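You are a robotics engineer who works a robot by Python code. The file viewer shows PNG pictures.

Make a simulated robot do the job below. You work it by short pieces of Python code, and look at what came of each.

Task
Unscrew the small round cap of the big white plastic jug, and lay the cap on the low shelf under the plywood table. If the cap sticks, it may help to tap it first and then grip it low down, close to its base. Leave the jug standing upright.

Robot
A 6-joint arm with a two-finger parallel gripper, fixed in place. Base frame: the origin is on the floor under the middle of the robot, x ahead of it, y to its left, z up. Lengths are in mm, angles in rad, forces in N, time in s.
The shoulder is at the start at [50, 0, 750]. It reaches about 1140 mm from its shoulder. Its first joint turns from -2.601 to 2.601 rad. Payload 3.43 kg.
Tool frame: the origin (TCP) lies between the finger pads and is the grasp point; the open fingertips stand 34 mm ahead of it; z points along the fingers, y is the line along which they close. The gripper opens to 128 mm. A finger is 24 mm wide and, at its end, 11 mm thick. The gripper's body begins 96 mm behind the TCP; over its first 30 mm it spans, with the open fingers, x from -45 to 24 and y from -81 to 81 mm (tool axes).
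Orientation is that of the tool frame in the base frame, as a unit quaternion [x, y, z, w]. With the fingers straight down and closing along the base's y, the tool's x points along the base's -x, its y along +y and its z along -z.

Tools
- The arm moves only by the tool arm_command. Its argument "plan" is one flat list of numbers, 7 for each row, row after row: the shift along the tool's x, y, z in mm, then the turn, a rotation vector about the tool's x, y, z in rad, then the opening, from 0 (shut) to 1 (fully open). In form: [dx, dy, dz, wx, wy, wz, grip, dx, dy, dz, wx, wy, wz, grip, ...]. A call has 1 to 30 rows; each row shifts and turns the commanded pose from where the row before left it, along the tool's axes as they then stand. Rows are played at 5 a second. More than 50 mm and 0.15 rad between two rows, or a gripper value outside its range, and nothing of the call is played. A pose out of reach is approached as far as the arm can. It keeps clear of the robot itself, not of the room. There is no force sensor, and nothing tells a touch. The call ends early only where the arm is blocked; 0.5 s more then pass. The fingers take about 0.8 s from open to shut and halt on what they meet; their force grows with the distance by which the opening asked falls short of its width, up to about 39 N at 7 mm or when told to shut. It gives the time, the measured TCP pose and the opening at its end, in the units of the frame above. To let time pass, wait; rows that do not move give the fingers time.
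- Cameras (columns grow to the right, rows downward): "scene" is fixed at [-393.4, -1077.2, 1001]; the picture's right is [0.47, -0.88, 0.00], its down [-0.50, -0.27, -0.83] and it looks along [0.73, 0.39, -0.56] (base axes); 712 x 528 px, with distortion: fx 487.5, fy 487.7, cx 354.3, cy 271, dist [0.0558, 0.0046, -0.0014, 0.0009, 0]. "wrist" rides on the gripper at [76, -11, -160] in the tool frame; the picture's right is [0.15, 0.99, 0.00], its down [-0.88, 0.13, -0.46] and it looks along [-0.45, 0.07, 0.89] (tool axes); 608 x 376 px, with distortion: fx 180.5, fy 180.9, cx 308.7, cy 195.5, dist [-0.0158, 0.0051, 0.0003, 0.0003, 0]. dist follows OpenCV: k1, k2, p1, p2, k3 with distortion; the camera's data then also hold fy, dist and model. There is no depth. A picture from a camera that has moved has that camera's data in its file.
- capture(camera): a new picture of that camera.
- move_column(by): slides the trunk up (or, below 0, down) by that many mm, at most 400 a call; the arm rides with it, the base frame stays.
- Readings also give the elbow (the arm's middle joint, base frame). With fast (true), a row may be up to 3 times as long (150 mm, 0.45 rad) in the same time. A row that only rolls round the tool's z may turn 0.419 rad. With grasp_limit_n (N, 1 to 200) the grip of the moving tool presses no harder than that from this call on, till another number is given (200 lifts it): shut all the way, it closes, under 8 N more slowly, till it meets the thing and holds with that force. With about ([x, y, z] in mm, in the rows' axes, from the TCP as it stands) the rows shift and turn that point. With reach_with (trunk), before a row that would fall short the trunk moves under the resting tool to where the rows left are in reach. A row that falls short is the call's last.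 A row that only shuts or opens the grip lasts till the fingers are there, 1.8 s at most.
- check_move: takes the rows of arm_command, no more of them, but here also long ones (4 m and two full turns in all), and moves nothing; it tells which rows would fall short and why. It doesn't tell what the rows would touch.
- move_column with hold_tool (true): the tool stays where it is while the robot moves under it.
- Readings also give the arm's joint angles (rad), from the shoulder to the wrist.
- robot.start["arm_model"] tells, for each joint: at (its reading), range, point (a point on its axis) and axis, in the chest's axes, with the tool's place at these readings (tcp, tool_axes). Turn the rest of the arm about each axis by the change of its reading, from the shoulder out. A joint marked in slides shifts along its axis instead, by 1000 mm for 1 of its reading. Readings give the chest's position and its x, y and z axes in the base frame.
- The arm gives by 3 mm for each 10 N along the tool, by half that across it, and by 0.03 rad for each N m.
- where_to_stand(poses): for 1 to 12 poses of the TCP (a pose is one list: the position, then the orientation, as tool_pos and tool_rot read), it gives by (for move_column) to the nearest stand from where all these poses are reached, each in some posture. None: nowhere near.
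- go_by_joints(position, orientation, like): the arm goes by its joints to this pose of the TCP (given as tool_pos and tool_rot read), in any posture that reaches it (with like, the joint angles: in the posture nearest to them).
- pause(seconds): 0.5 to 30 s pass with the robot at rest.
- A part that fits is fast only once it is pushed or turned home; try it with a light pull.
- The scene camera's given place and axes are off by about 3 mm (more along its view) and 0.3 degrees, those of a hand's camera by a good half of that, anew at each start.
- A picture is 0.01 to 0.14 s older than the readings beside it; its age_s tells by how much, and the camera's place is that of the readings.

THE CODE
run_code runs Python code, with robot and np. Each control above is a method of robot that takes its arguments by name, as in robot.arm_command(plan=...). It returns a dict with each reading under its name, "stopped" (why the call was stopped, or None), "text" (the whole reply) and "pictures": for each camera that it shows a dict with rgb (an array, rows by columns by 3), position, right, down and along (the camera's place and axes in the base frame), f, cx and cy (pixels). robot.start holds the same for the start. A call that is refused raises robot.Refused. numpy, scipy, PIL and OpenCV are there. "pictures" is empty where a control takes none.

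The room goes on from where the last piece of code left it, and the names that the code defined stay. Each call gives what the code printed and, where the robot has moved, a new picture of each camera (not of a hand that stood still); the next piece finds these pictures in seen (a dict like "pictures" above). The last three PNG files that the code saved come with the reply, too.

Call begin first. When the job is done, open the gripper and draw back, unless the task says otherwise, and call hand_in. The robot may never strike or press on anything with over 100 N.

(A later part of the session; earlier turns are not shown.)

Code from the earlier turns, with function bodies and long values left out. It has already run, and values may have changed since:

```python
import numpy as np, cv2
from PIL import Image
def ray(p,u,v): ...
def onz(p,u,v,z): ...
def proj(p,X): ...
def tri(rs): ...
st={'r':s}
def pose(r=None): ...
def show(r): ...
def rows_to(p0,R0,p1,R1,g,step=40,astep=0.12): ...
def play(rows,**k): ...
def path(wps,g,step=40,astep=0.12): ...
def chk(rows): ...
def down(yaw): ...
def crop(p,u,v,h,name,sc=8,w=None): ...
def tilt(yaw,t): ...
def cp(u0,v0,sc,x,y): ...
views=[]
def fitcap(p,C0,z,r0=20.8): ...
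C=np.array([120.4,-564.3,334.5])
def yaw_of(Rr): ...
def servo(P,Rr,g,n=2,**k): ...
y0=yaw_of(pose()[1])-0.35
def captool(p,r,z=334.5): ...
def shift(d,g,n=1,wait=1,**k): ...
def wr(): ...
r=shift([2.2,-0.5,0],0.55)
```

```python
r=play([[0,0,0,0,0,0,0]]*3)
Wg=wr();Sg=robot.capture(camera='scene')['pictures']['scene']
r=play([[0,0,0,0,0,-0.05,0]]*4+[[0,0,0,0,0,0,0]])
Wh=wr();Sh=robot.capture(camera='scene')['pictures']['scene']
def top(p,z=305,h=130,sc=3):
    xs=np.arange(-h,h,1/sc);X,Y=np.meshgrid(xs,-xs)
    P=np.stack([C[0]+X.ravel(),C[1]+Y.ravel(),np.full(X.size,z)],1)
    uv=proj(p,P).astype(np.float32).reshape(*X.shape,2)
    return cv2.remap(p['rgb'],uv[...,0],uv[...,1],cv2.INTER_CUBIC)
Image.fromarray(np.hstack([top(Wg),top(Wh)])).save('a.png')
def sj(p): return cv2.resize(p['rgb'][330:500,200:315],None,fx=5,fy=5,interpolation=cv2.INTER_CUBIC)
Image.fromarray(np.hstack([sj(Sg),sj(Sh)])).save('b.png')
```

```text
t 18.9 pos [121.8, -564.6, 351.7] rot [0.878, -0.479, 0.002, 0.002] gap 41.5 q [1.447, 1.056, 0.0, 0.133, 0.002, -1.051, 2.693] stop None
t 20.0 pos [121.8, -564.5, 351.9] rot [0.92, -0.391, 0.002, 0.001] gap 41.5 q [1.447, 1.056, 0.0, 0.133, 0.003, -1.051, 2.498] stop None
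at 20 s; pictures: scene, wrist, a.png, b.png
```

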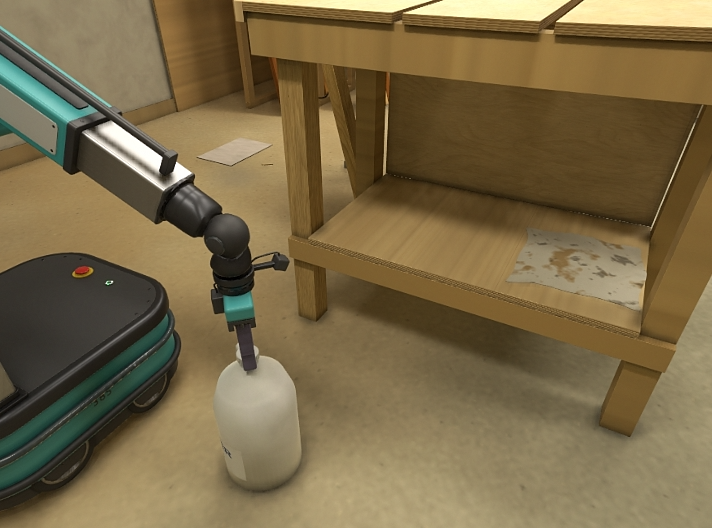

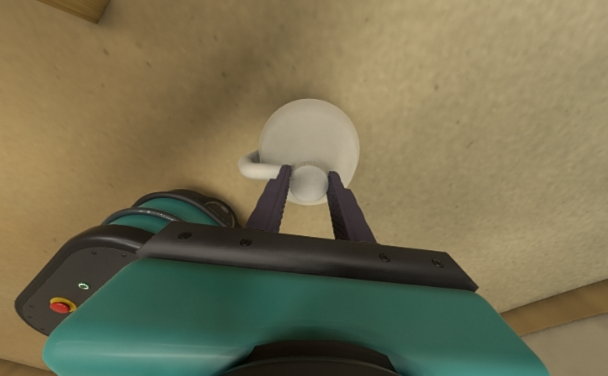

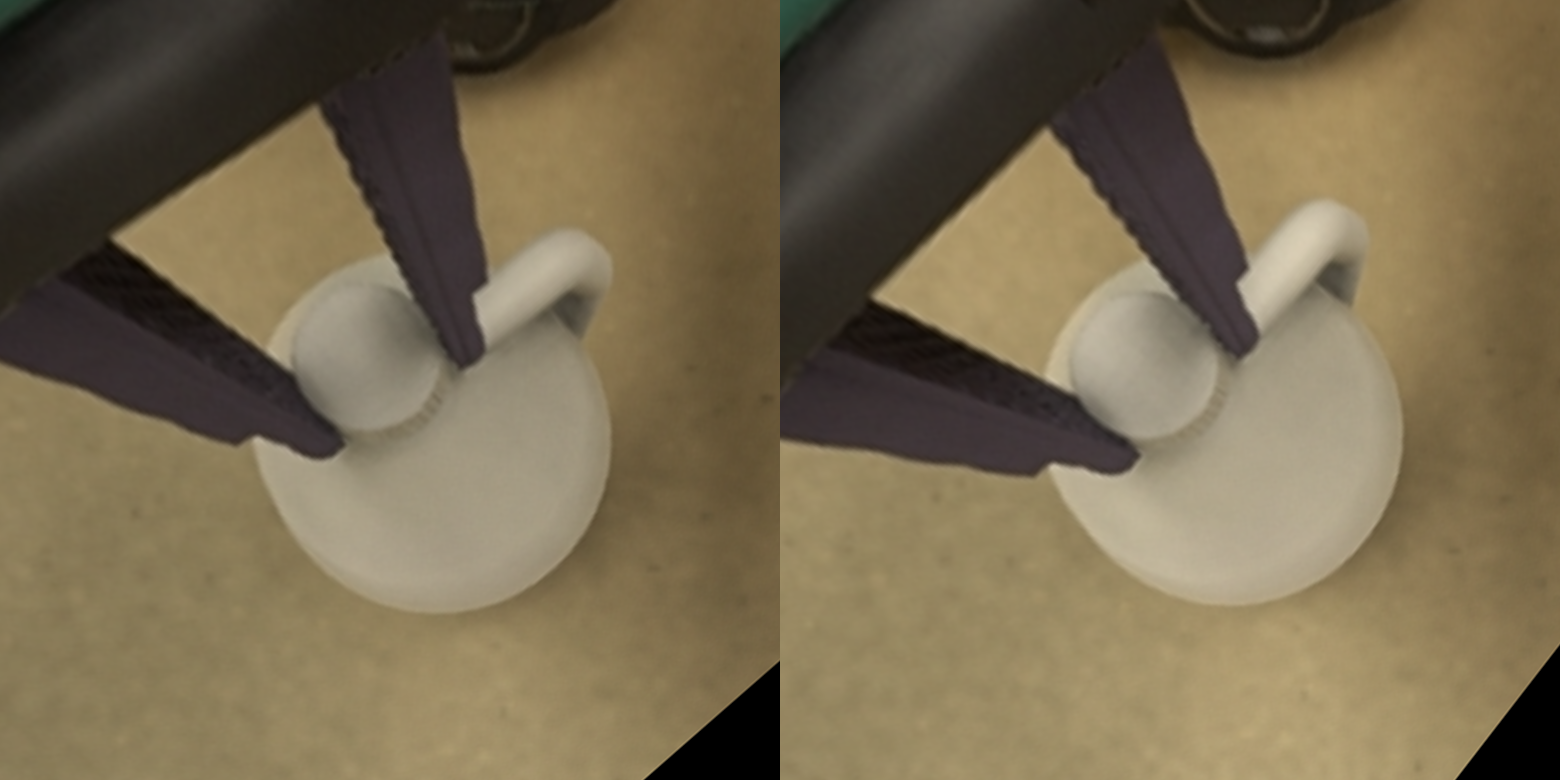

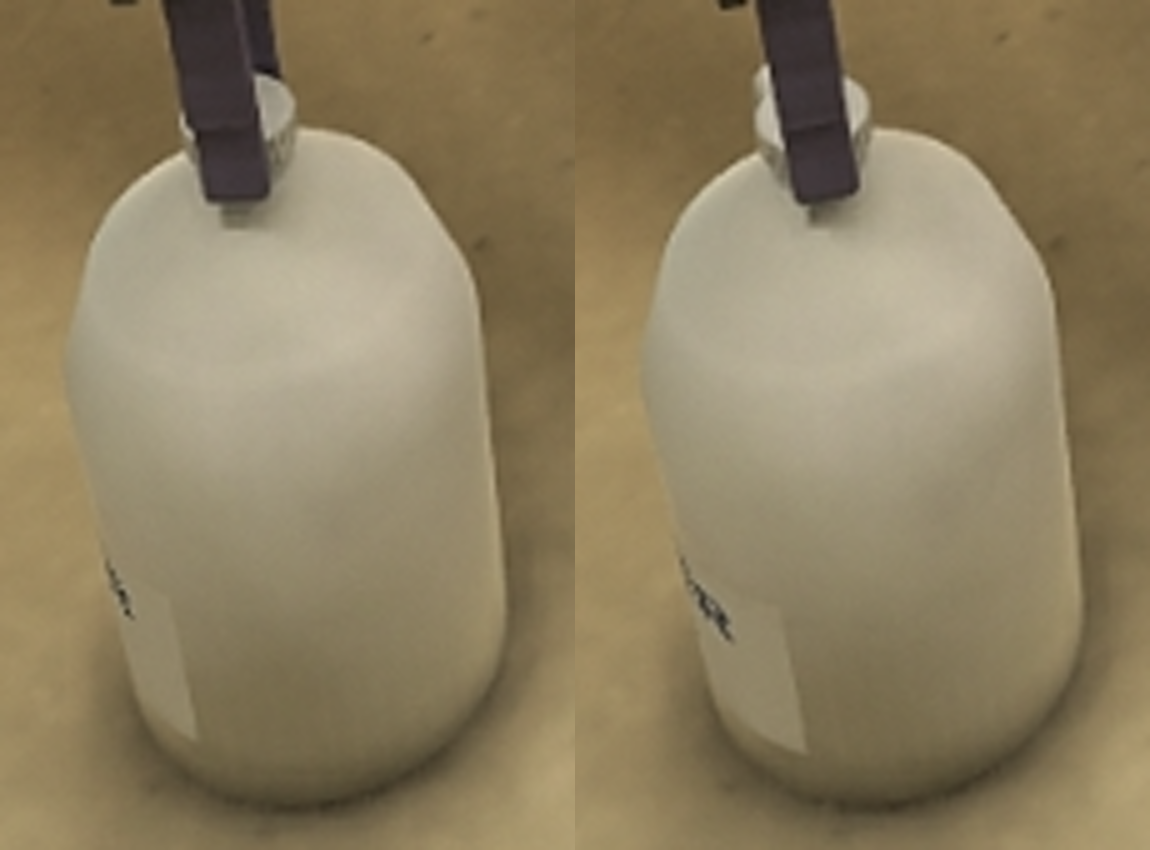

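```python
r=play([[0,0,0,0,0,0.05,0]]*4+[[0,0,0,0,0,0,0]])
r=play([[0,0,0,0,0,0,0.55]]*2)
r=shift([0,0,32],0.55,n=2)
r=play([[0,0,0,0,0,0,0.06]]*2)
z0=pose()[0][2]
r=shift([0,0,373-z0],0.06,n=2)
for i in range(5):
    r=shift([0,0,-2],0.06)
```

```text
t 21.3 pos [121.3, -564.6, 351.6] rot [0.877, -0.48, 0.003, 0.0] gap 41.5 q [1.449, 1.056, 0.0, 0.133, 0.005, -1.052, 2.69] stop None
t 22.3 pos [121.6, -564.4, 351.4] rot [0.877, -0.48, 0.001, 0.004] gap 70.4 q [1.445, 1.056, 0.0, 0.133, -0.005, -1.049, 2.698] stop None
t 23.2 pos [122.8, -565.6, 381.2] rot [0.877, -0.48, 0.001, 0.004] gap 70.4 q [1.443, 1.1, 0.0, 0.117, -0.005, -1.091, 2.698] stop None
t 24.6 pos [122.6, -565.5, 381.0] rot [0.877, -0.48, 0.001, 0.004] gap 8.1 q [1.445, 1.1, 0.0, 0.117, -0.003, -1.091, 2.698] stop None
t 25.4 pos [121.8, -565.0, 374.8] rot [0.878, -0.48, 0.001, 0.004] gap 8.1 q [1.443, 1.087, 0.0, 0.12, -0.003, -1.08, 2.7] stop None
t 26.0 pos [123.1, -566.8, 372.6] rot [0.877, -0.48, 0.0, 0.004] gap 8.1 q [1.443, 1.087, 0.0, 0.122, -0.003, -1.079, 2.7] stop None
t 26.5 pos [121.9, -564.9, 371.2] rot [0.877, -0.48, 0.0, 0.004] gap 8.1 q [1.443, 1.084, 0.0, 0.122, -0.003, -1.077, 2.7] stop None
t 27.1 pos [120.6, -566.2, 370.1] rot [0.878, -0.479, 0.001, 0.004] gap 8.2 q [1.445, 1.082, 0.0, 0.124, -0.003, -1.075, 2.698] stop None
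t 27.6 pos [121.0, -566.1, 369.8] rot [0.878, -0.479, 0.001, 0.003] gap 8.2 q [1.445, 1.08, 0.0, 0.124, -0.002, -1.075, 2.697] stop None
t 28.1 pos [121.1, -566.0, 369.7] rot [0.878, -0.479, 0.001, 0.004] gap 8.2 q [1.445, 1.08, 0.0, 0.124, -0.002, -1.075, 2.698] stop None
at 28 s; pictures: scene, wrist
```

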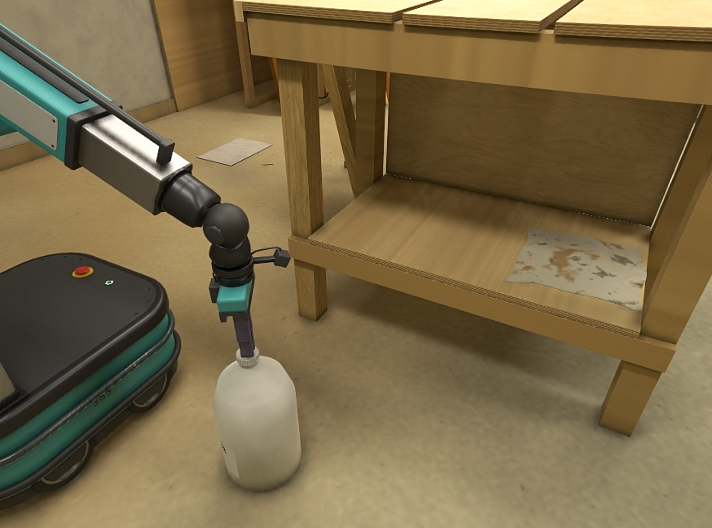

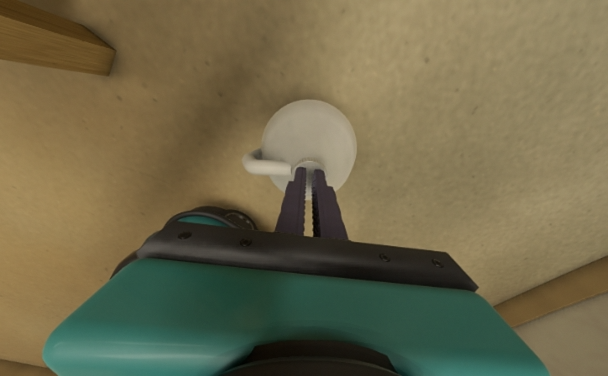

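```python
g=0.06
r=shift([0,0,30],g,n=2)
h=pose()[0][2]-370;print(h)
d=(h+6)/2
tap=[[0,0,d,0,0,0,g]]*2+[[0,0,0,0,0,0,g]]+[[0,0,-d,0,0,0,g]]*2+[[0,0,0,0,0,0,g]]
r=play(tap*3)
```

```text
t 28.9 pos [120.3, -565.7, 395.0] rot [0.878, -0.479, 0.001, 0.004] gap 8.1 q [1.445, 1.117, 0.0, 0.112, -0.003, -1.11, 2.698] stop None
25.0
t 32.9 pos [119.3, -566.1, 393.6] rot [0.878, -0.479, 0.001, 0.004] gap 8.1 q [1.447, 1.117, 0.0, 0.113, -0.003, -1.108, 2.697] stop None
at 33 s; pictures: scene, wrist
```

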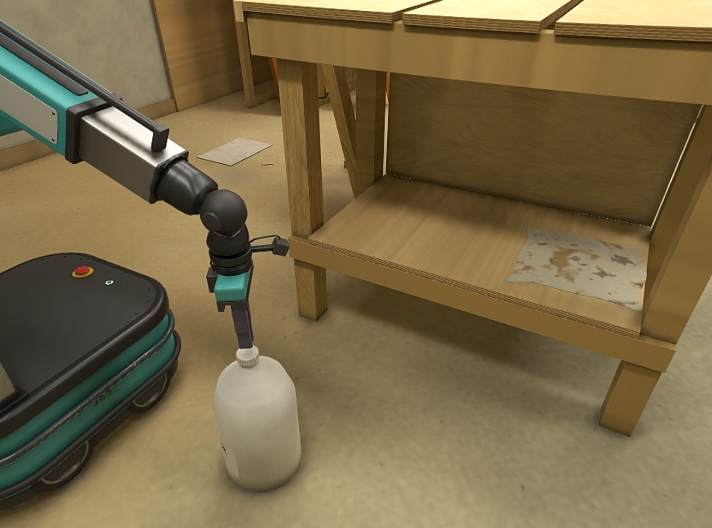

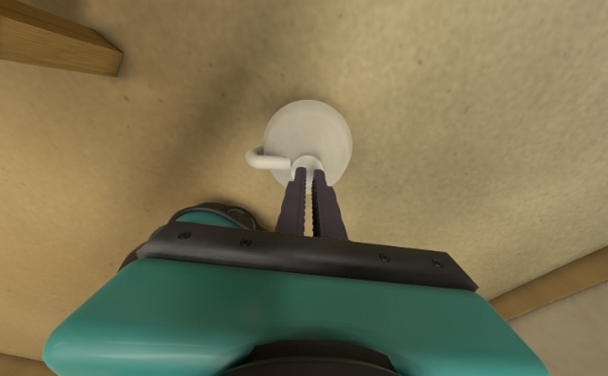

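```python
r=play([[0,0,0,0,0,0,0.55]]*2)
captool(wr(),r,335.5)
P=pose()[0]
r=shift([C[0]-P[0],C[1]-P[1],352-P[2]],0.55,n=4)
captool(wr(),r,335.5)
```

```text
t 34.5 pos [118.9, -566.0, 393.2] rot [0.877, -0.48, 0.001, 0.004] gap 70.9 q [1.449, 1.115, 0.0, 0.113, -0.003, -1.108, 2.695] stop None
cap [ 121.136 -564.877  335.5  ] 20.703570804586153 0.31098960208909576 in tool [-0.063 -2.839 57.684]
t 35.7 pos [121.7, -564.9, 353.4] rot [0.877, -0.48, 0.001, 0.004] gap 70.9 q [1.44, 1.059, 0.0, 0.131, -0.003, -1.052, 2.702] stop None
cap [ 121.997 -565.101  335.5  ] 20.382740366967614 1.668423734885589 in tool [ 0.229 -0.25  17.9  ]
at 36 s; pictures: scene, wrist
```

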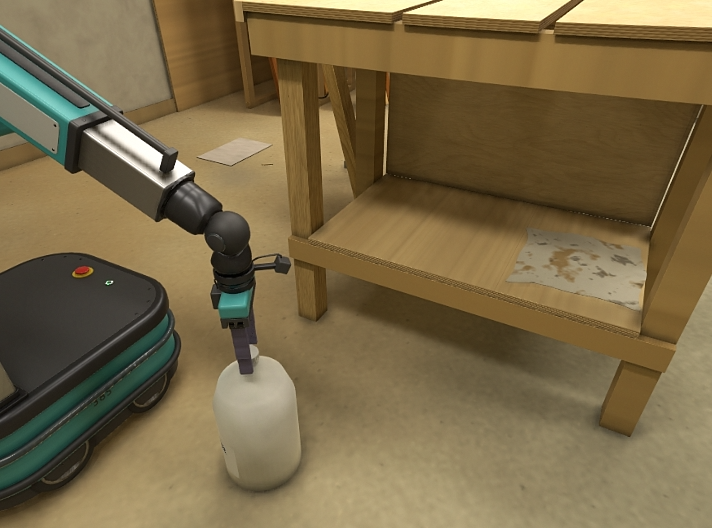

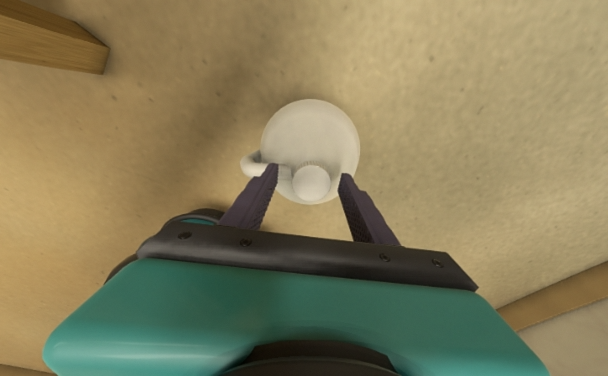

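```python
def zc(p,sc=8): return cv2.resize(p['rgb'][150:215,255:365],None,fx=sc,fy=sc,interpolation=cv2.INTER_CUBIC)
def mark(p,r,z=335.5,sc=8):
    im=zc(p,sc).copy();P,Rr=pose(r)
    th=np.linspace(0,2*np.pi,24,endpoint=False)
    X=P+Rr.apply(np.stack([20.75*np.cos(th),20.75*np.sin(th),np.full(24,P[2]-z)],1))
    for u,v in proj(p,X): cv2.circle(im,(int((u+.5-255)*sc),int((v+.5-150)*sc)),2,(255,0,0),-1)
    return im
Image.fromarray(np.vstack([mark(seen['wrist'],st['r']),zc(Wg)])).save('a.png')
```

```text
at 36 s; pictures: a.png
```

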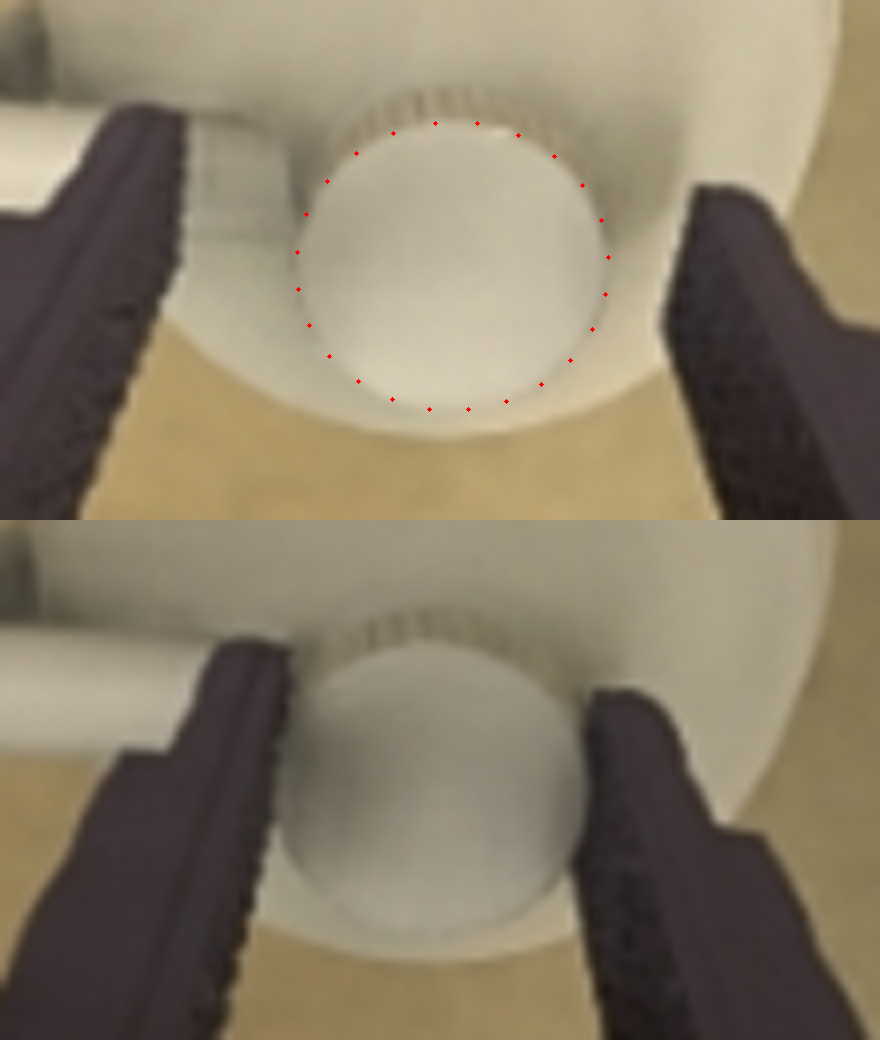

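```python
P,Rr=pose();p=seen['wrist']
for x in (12,-12):
  for y in (-35.45,35.45):
    print(x,y,(proj(p,P+Rr.apply([x,y,34]))[0]+.5-[255,150])*8)
print(Rr.inv().apply(p['position']-P))
for r_,p in views+[(st['r'],seen['wrist'])]:
    P,Rr=pose(r_);print(Rr.inv().apply(p['position']-P),Rr.inv().apply(p['along']),Rr.inv().apply(p['right']))
```

```text
12 -35.45 [209.957 111.931]
12 35.45 [713.517 184.736]
-12 -35.45 [196.889 271.101]
-12 35.45 [675.388 336.756]
[  75.289  -13.641 -158.367]
[  74.607  -10.65  -159.531] [-0.451  0.068  0.89 ] [ 0.146  0.989 -0.001]
[  76.823  -10.612 -159.272] [-0.451  0.066  0.89 ] [ 0.144  0.99  -0.   ]
[  76.614  -11.032 -158.258] [-0.451  0.066  0.89 ] [0.146 0.989 0.001]
[  75.289  -13.641 -158.367] [-0.452  0.067  0.89 ] [0.148 0.989 0.001]
at 36 s; pictures: none, as the robot has not moved
```

```python
def nomcam(p,r):
    P,Rr=pose(r);q=dict(p)
    q['position']=P+Rr.apply([76,-11,-159.5]);al=np.array([-0.4513,0.0665,0.8899]);ri=np.array([0.146,0.9893,0.0]);ri-=al*(ri@al);ri/=np.linalg.norm(ri)
    q['along']=Rr.apply(al);q['right']=Rr.apply(ri);q['down']=Rr.apply(np.cross(al,ri));return q
r=play([[0,2.3,1,0,0,0,0.55],[0,0,0,0,0,0,0.55]])
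m1=mark(nomcam(wr(),r),r)
r=play([[0,0,0,0,0,0,0]]*3)
r=play([[0,0,3,0,0,0,0]]*3+[[0,0,0,0,0,0,0]])
Wg=nomcam(wr(),r);Sg=robot.capture(camera='scene')['pictures']['scene']
r=play([[0,0,0,0,0,-0.05,0]]*5+[[0,0,0,0,0,0,0]])
Wh=nomcam(wr(),r);Sh=robot.capture(camera='scene')['pictures']['scene']
Image.fromarray(m1).save('c.png')
Image.fromarray(np.hstack([top(Wg),top(Wh)])).save('a.png')
Image.fromarray(np.hstack([sj(Sg),sj(Sh)])).save('b.png')
```

```text
t 36.1 pos [121.0, -564.3, 352.6] rot [0.878, -0.479, 0.001, 0.004] gap 70.9 q [1.443, 1.059, 0.0, 0.131, -0.003, -1.052, 2.698] stop None
t 37.5 pos [121.5, -564.0, 352.6] rot [0.878, -0.478, 0.001, 0.005] gap 41.6 q [1.443, 1.059, 0.0, 0.131, -0.003, -1.051, 2.7] stop None
t 38.4 pos [120.6, -564.7, 352.2] rot [0.878, -0.479, 0.002, 0.005] gap 41.6 q [1.445, 1.058, 0.0, 0.133, -0.002, -1.051, 2.695] stop None
t 39.8 pos [121.5, -565.2, 353.0] rot [0.926, -0.376, 0.003, 0.003] gap 41.6 q [1.447, 1.058, 0.0, 0.133, 0.002, -1.052, 2.466] stop None
at 40 s; pictures: scene, wrist, c.png, a.png, b.png
```

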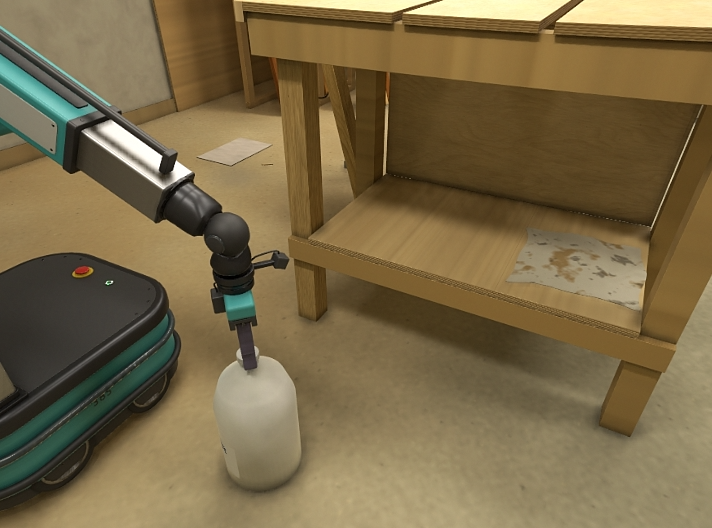

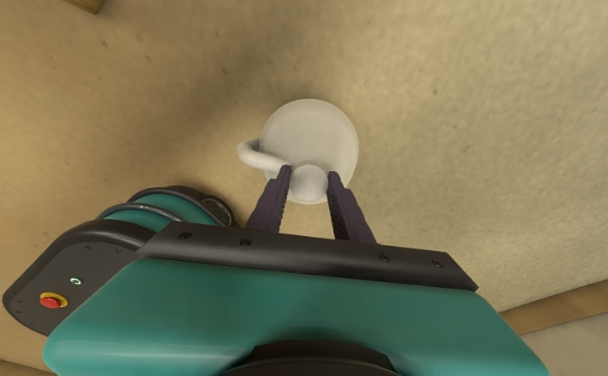

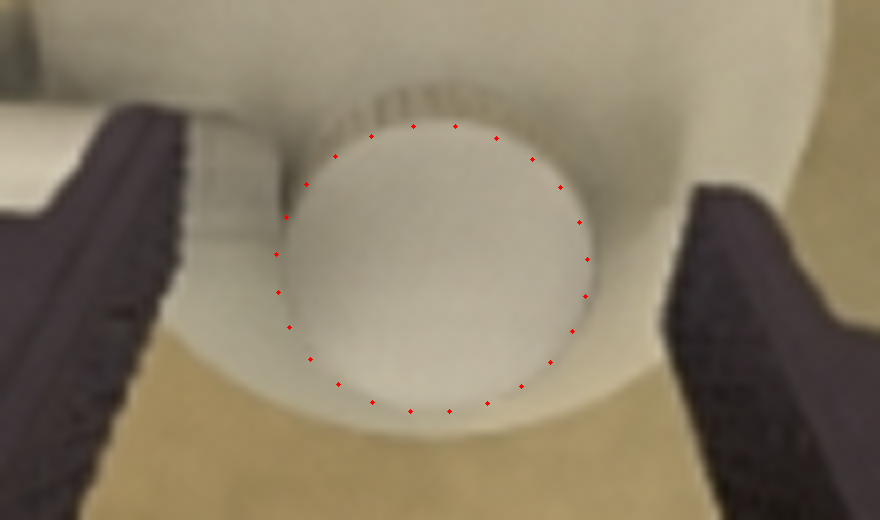

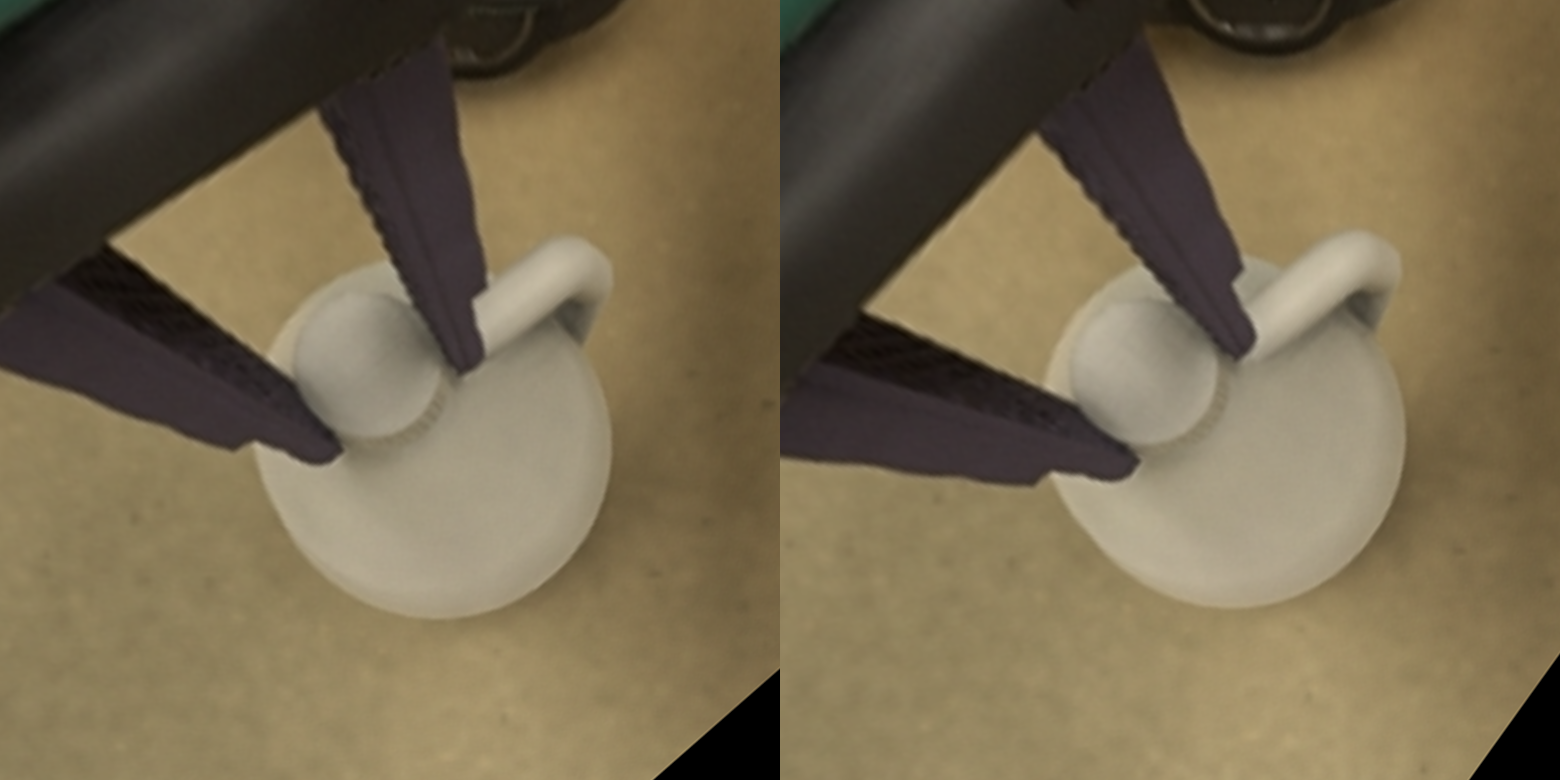

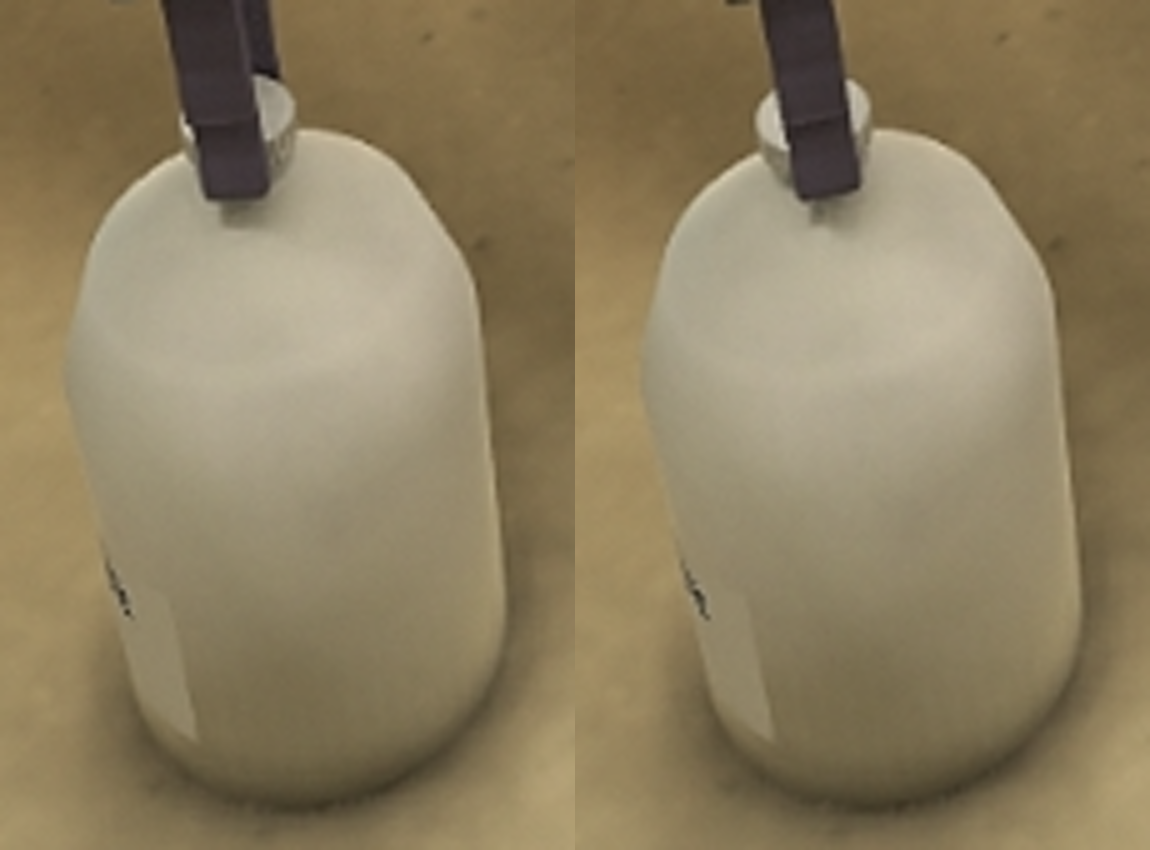

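```python
r=play([[0,0,-0.1,0,0,-0.1,0]]*8+[[0,0,0,0,0,0,0]])
Wi=nomcam(wr(),r);Si=robot.capture(camera='scene')['pictures']['scene']
Image.fromarray(np.vstack([zc(Wg),zc(Wi)])).save('a.png')
Image.fromarray(np.hstack([sj(Sg),sj(Si)])).save('b.png')
```

```text
t 41.7 pos [119.9, -564.9, 354.0] rot [1.0, 0.023, 0.002, 0.002] gap 41.6 q [1.447, 1.059, 0.0, 0.133, 0.005, -1.056, 1.646] stop None
at 42 s; pictures: scene, wrist, a.png, b.png
```

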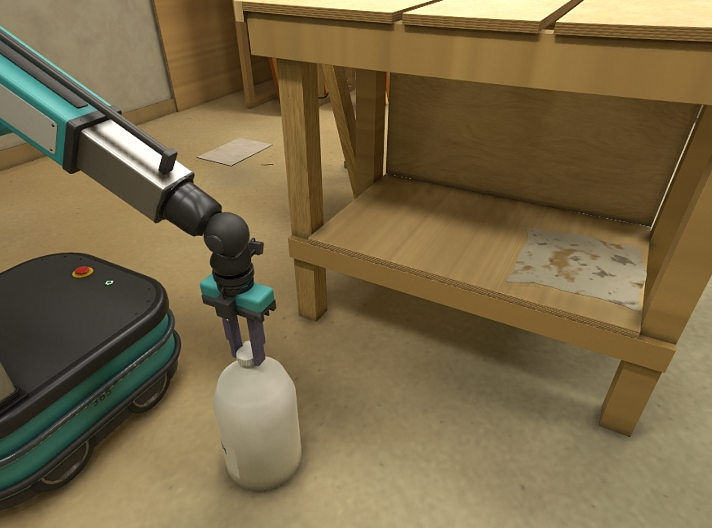

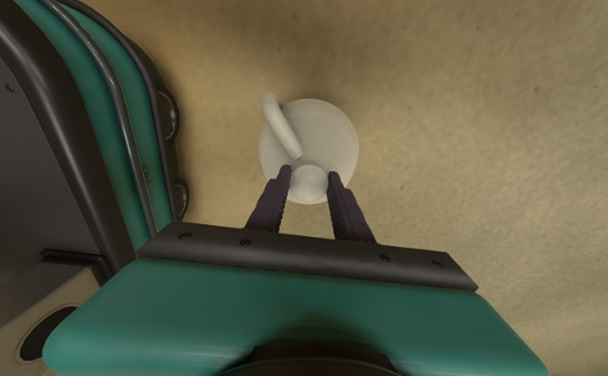

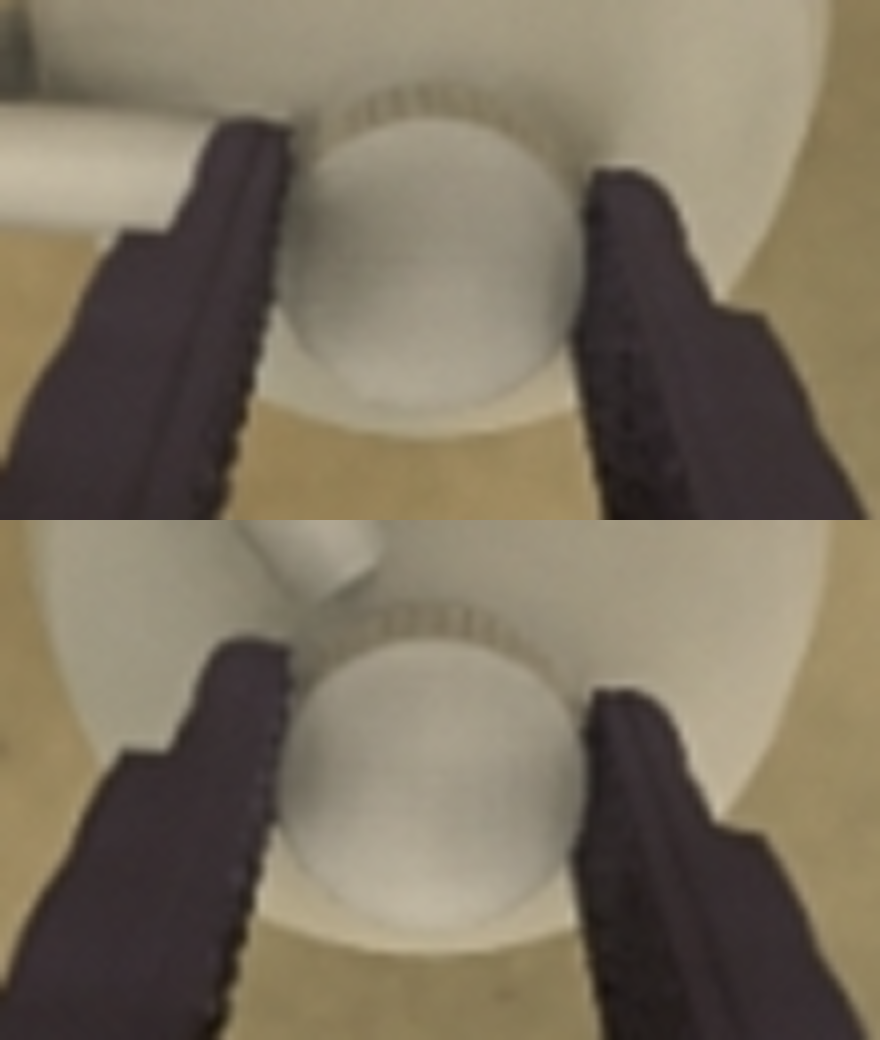

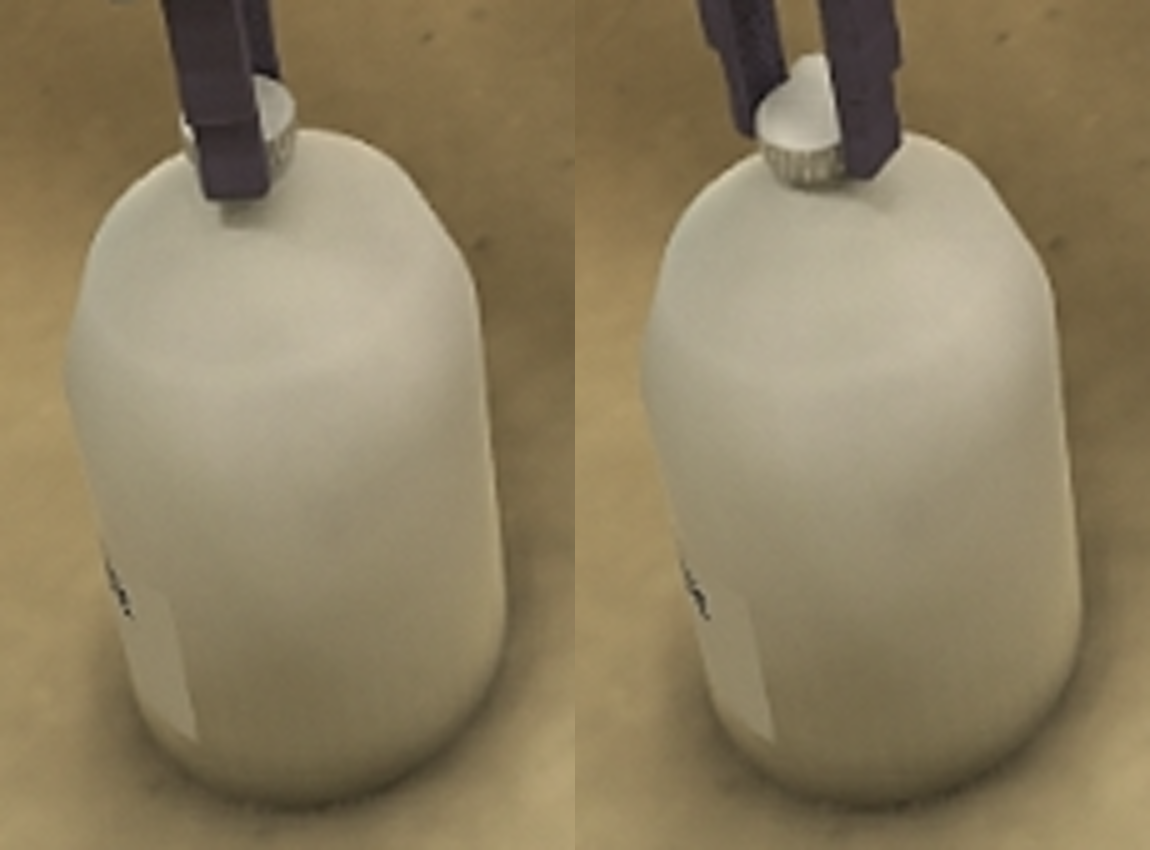

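```python
r=play([[0,0,-3,0,0,0,0]]*2+[[0,0,0,0,0,0,0]])
r=play([[0,0,-0.1,0,0,-0.15,0]]*10+[[0,0,0,0,0,0,0]])
Si=robot.capture(camera='scene')['pictures']['scene']
Image.fromarray(np.hstack([sj(Sg),sj(Si)])).save('b.png')
```

```text
t 42.3 pos [120.0, -565.2, 354.1] rot [1.0, 0.023, 0.001, 0.002] gap 41.6 q [1.447, 1.061, 0.0, 0.133, 0.003, -1.058, 1.646] stop None
t 44.7 pos [119.9, -565.0, 355.2] rot [0.718, 0.696, 0.002, 0.001] gap 41.6 q [1.449, 1.061, 0.0, 0.133, 0.005, -1.063, 0.148] stop None
at 45 s; pictures: scene, wrist, b.png
```

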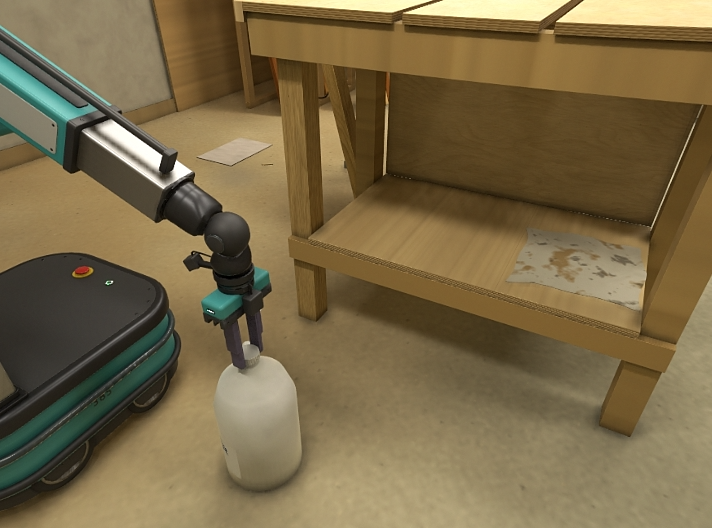

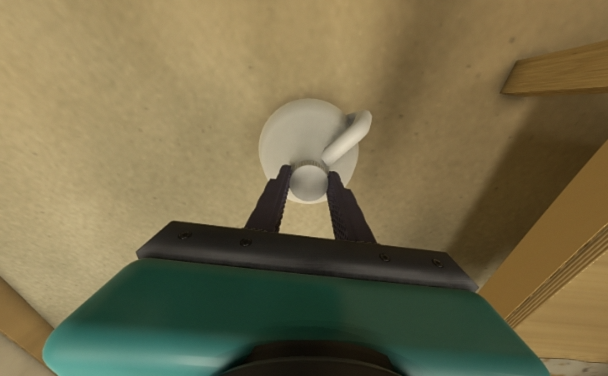

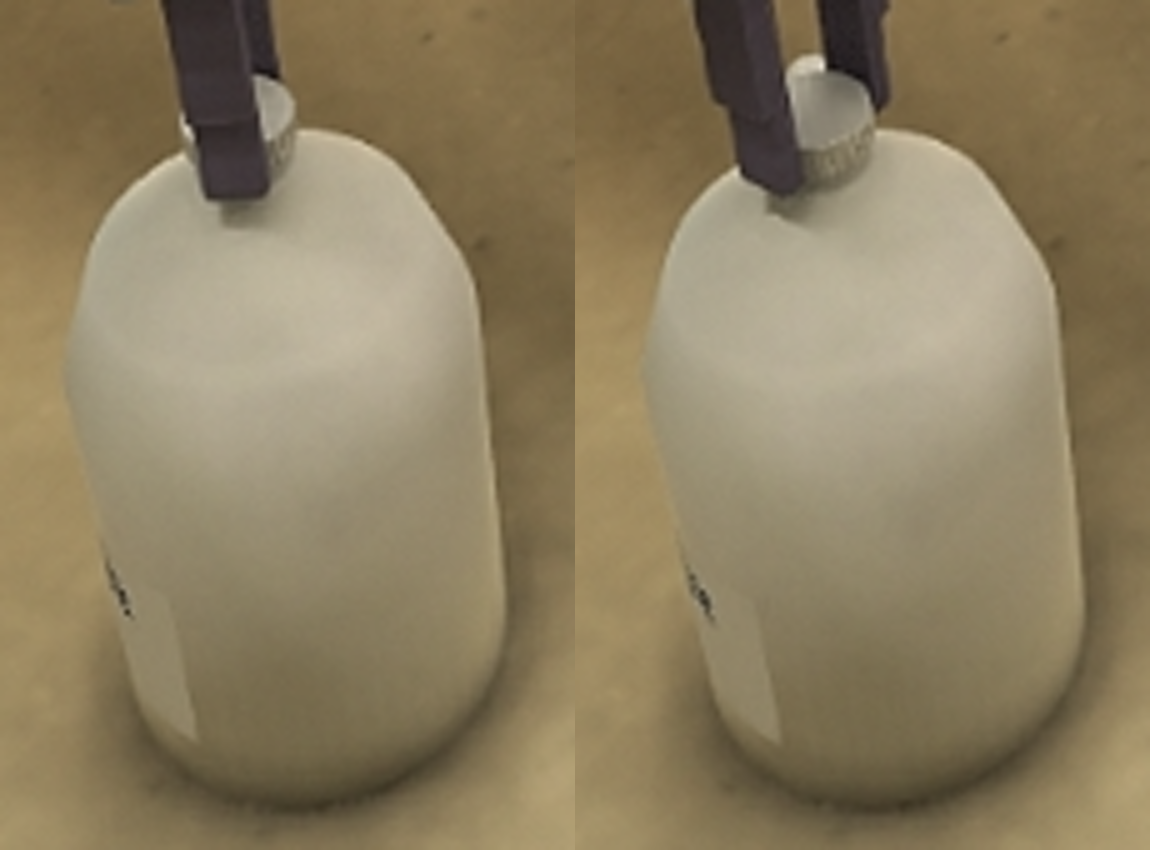

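```python
r=play([[0,0,-0.06,0,0,-0.15,0]]*10+[[0,0,0,0,0,0,0]])
Sj=robot.capture(camera='scene')['pictures']['scene']
Image.fromarray(np.hstack([sj(Si),sj(Sj)])).save('b.png')
```

```text
t 47.0 pos [121.3, -565.3, 354.7] rot [0.049, 0.999, 0.001, -0.002] gap 41.6 q [1.445, 1.065, 0.0, 0.133, -0.002, -1.066, -1.346] stop None
at 47 s; pictures: scene, wrist, b.png
```

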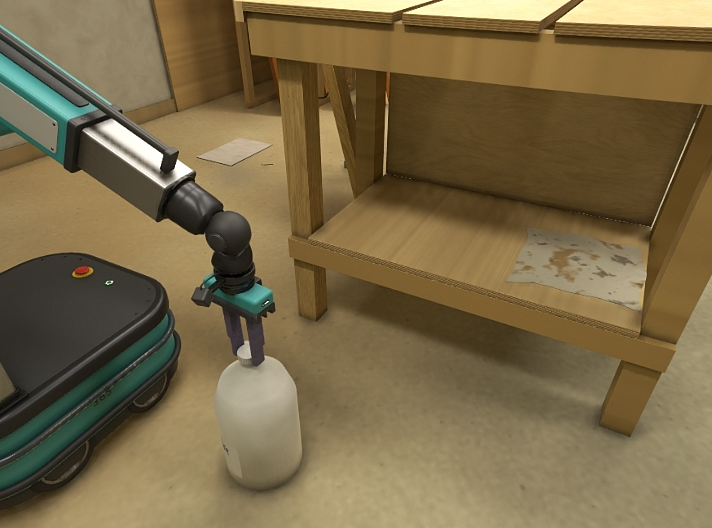

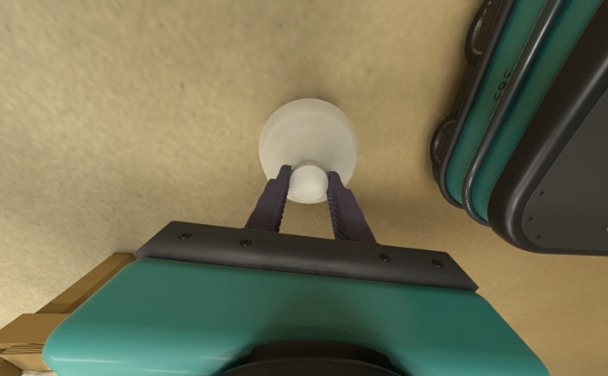

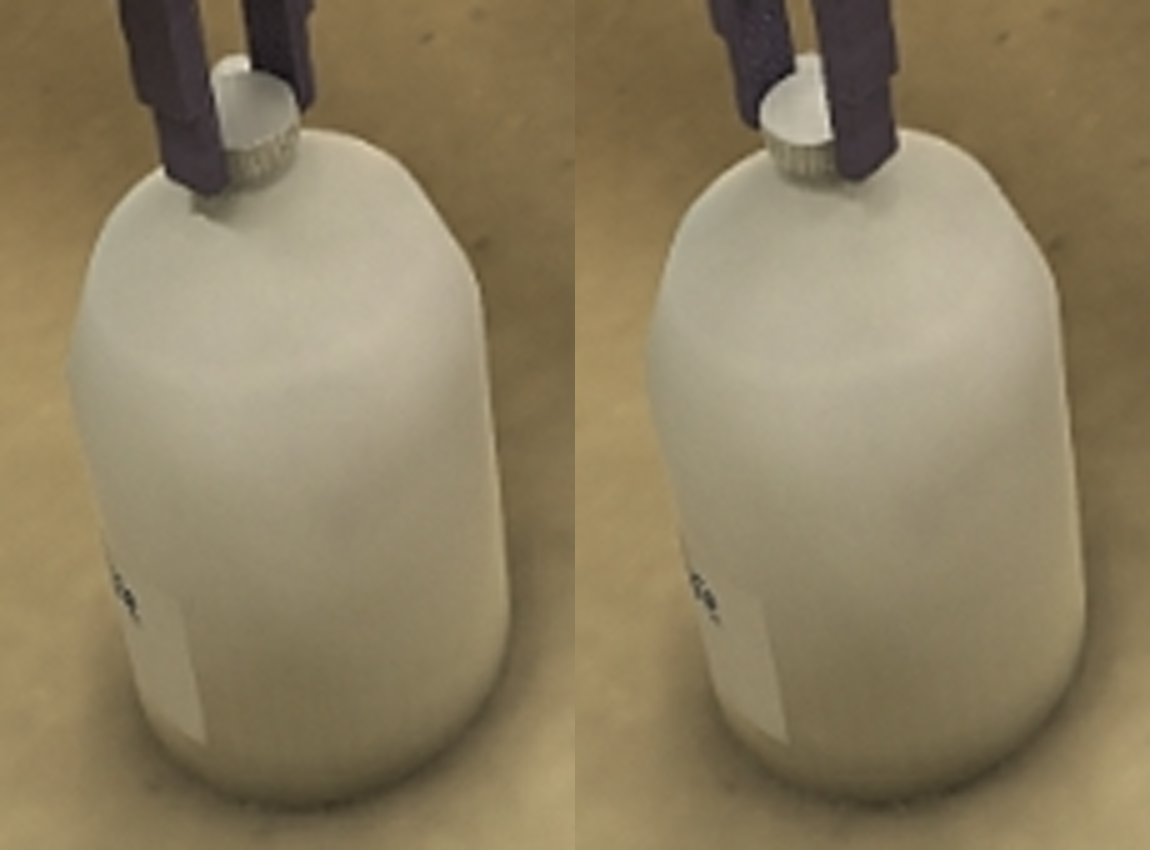

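```python
r=play([[0,0,-0.06,0,0,-0.145,0]]*10+[[0,0,0,0,0,0,0]])
Sk=robot.capture(camera='scene')['pictures']['scene']
Image.fromarray(np.hstack([sj(Sj),sj(Sk)])).save('b.png')
```

```text
t 49.4 pos [121.9, -564.4, 355.8] rot [-0.625, 0.78, -0.001, -0.002] gap 41.6 q [1.443, 1.063, 0.0, 0.131, -0.003, -1.061, -2.793] stop None
at 49 s; pictures: scene, wrist, b.png
```

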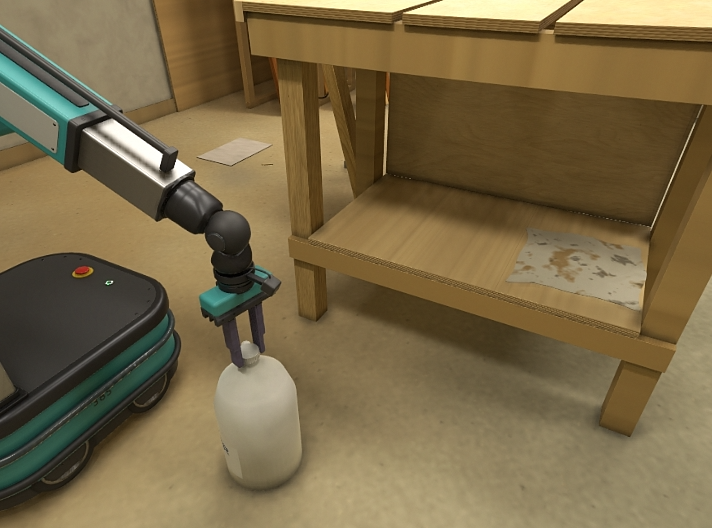

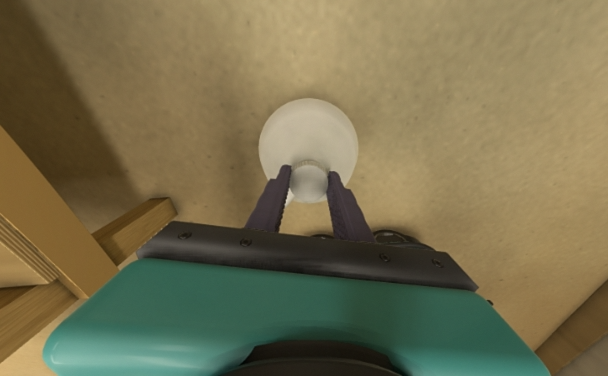

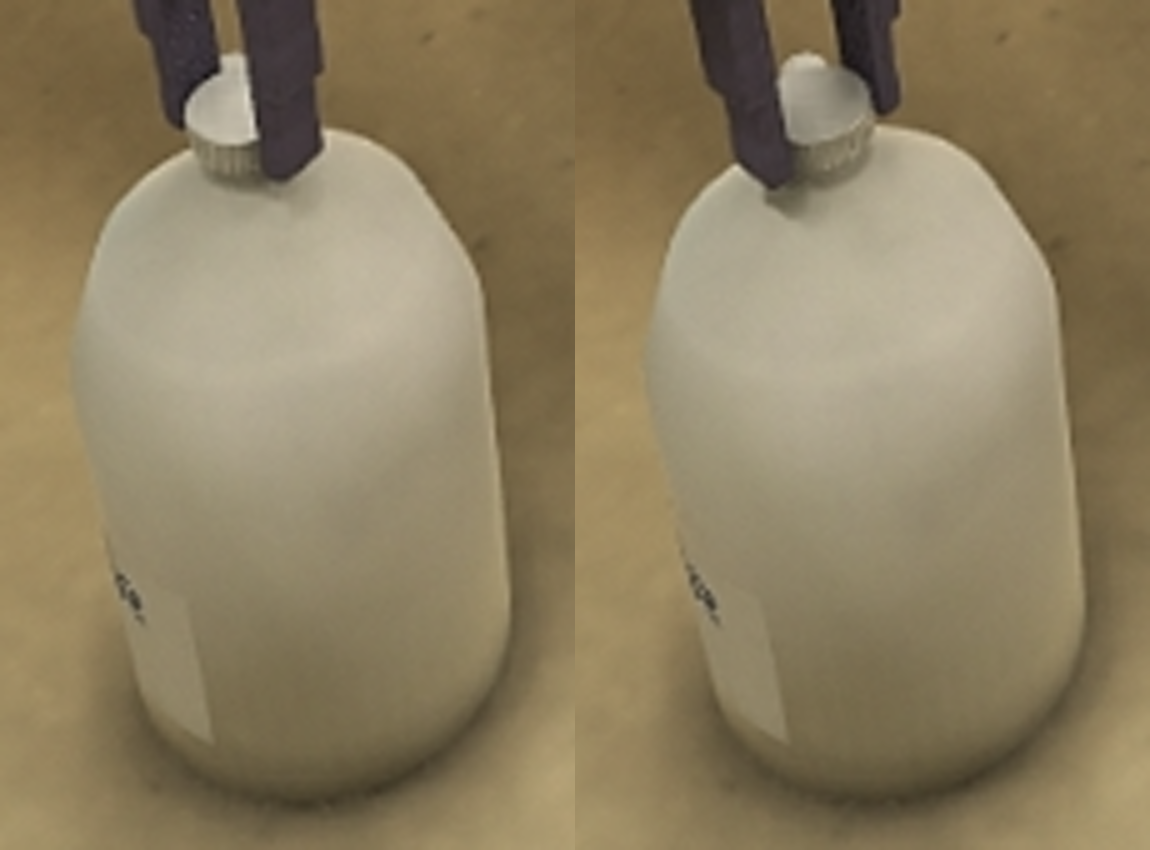

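```python
r=play([[0,0,-3,0,0,0,0]]*3+[[0,0,0,0,0,0,0]])
Sl=robot.capture(camera='scene')['pictures']['scene']
Image.fromarray(np.hstack([sj(Sk),sj(Sl)])).save('b.png')
```

```text
t 50.2 pos [121.3, -564.7, 363.4] rot [-0.626, 0.78, 0.0, -0.001] gap 42.0 q [1.443, 1.073, 0.0, 0.127, -0.005, -1.07, -2.794] stop None
at 50 s; pictures: scene, wrist, b.png
```

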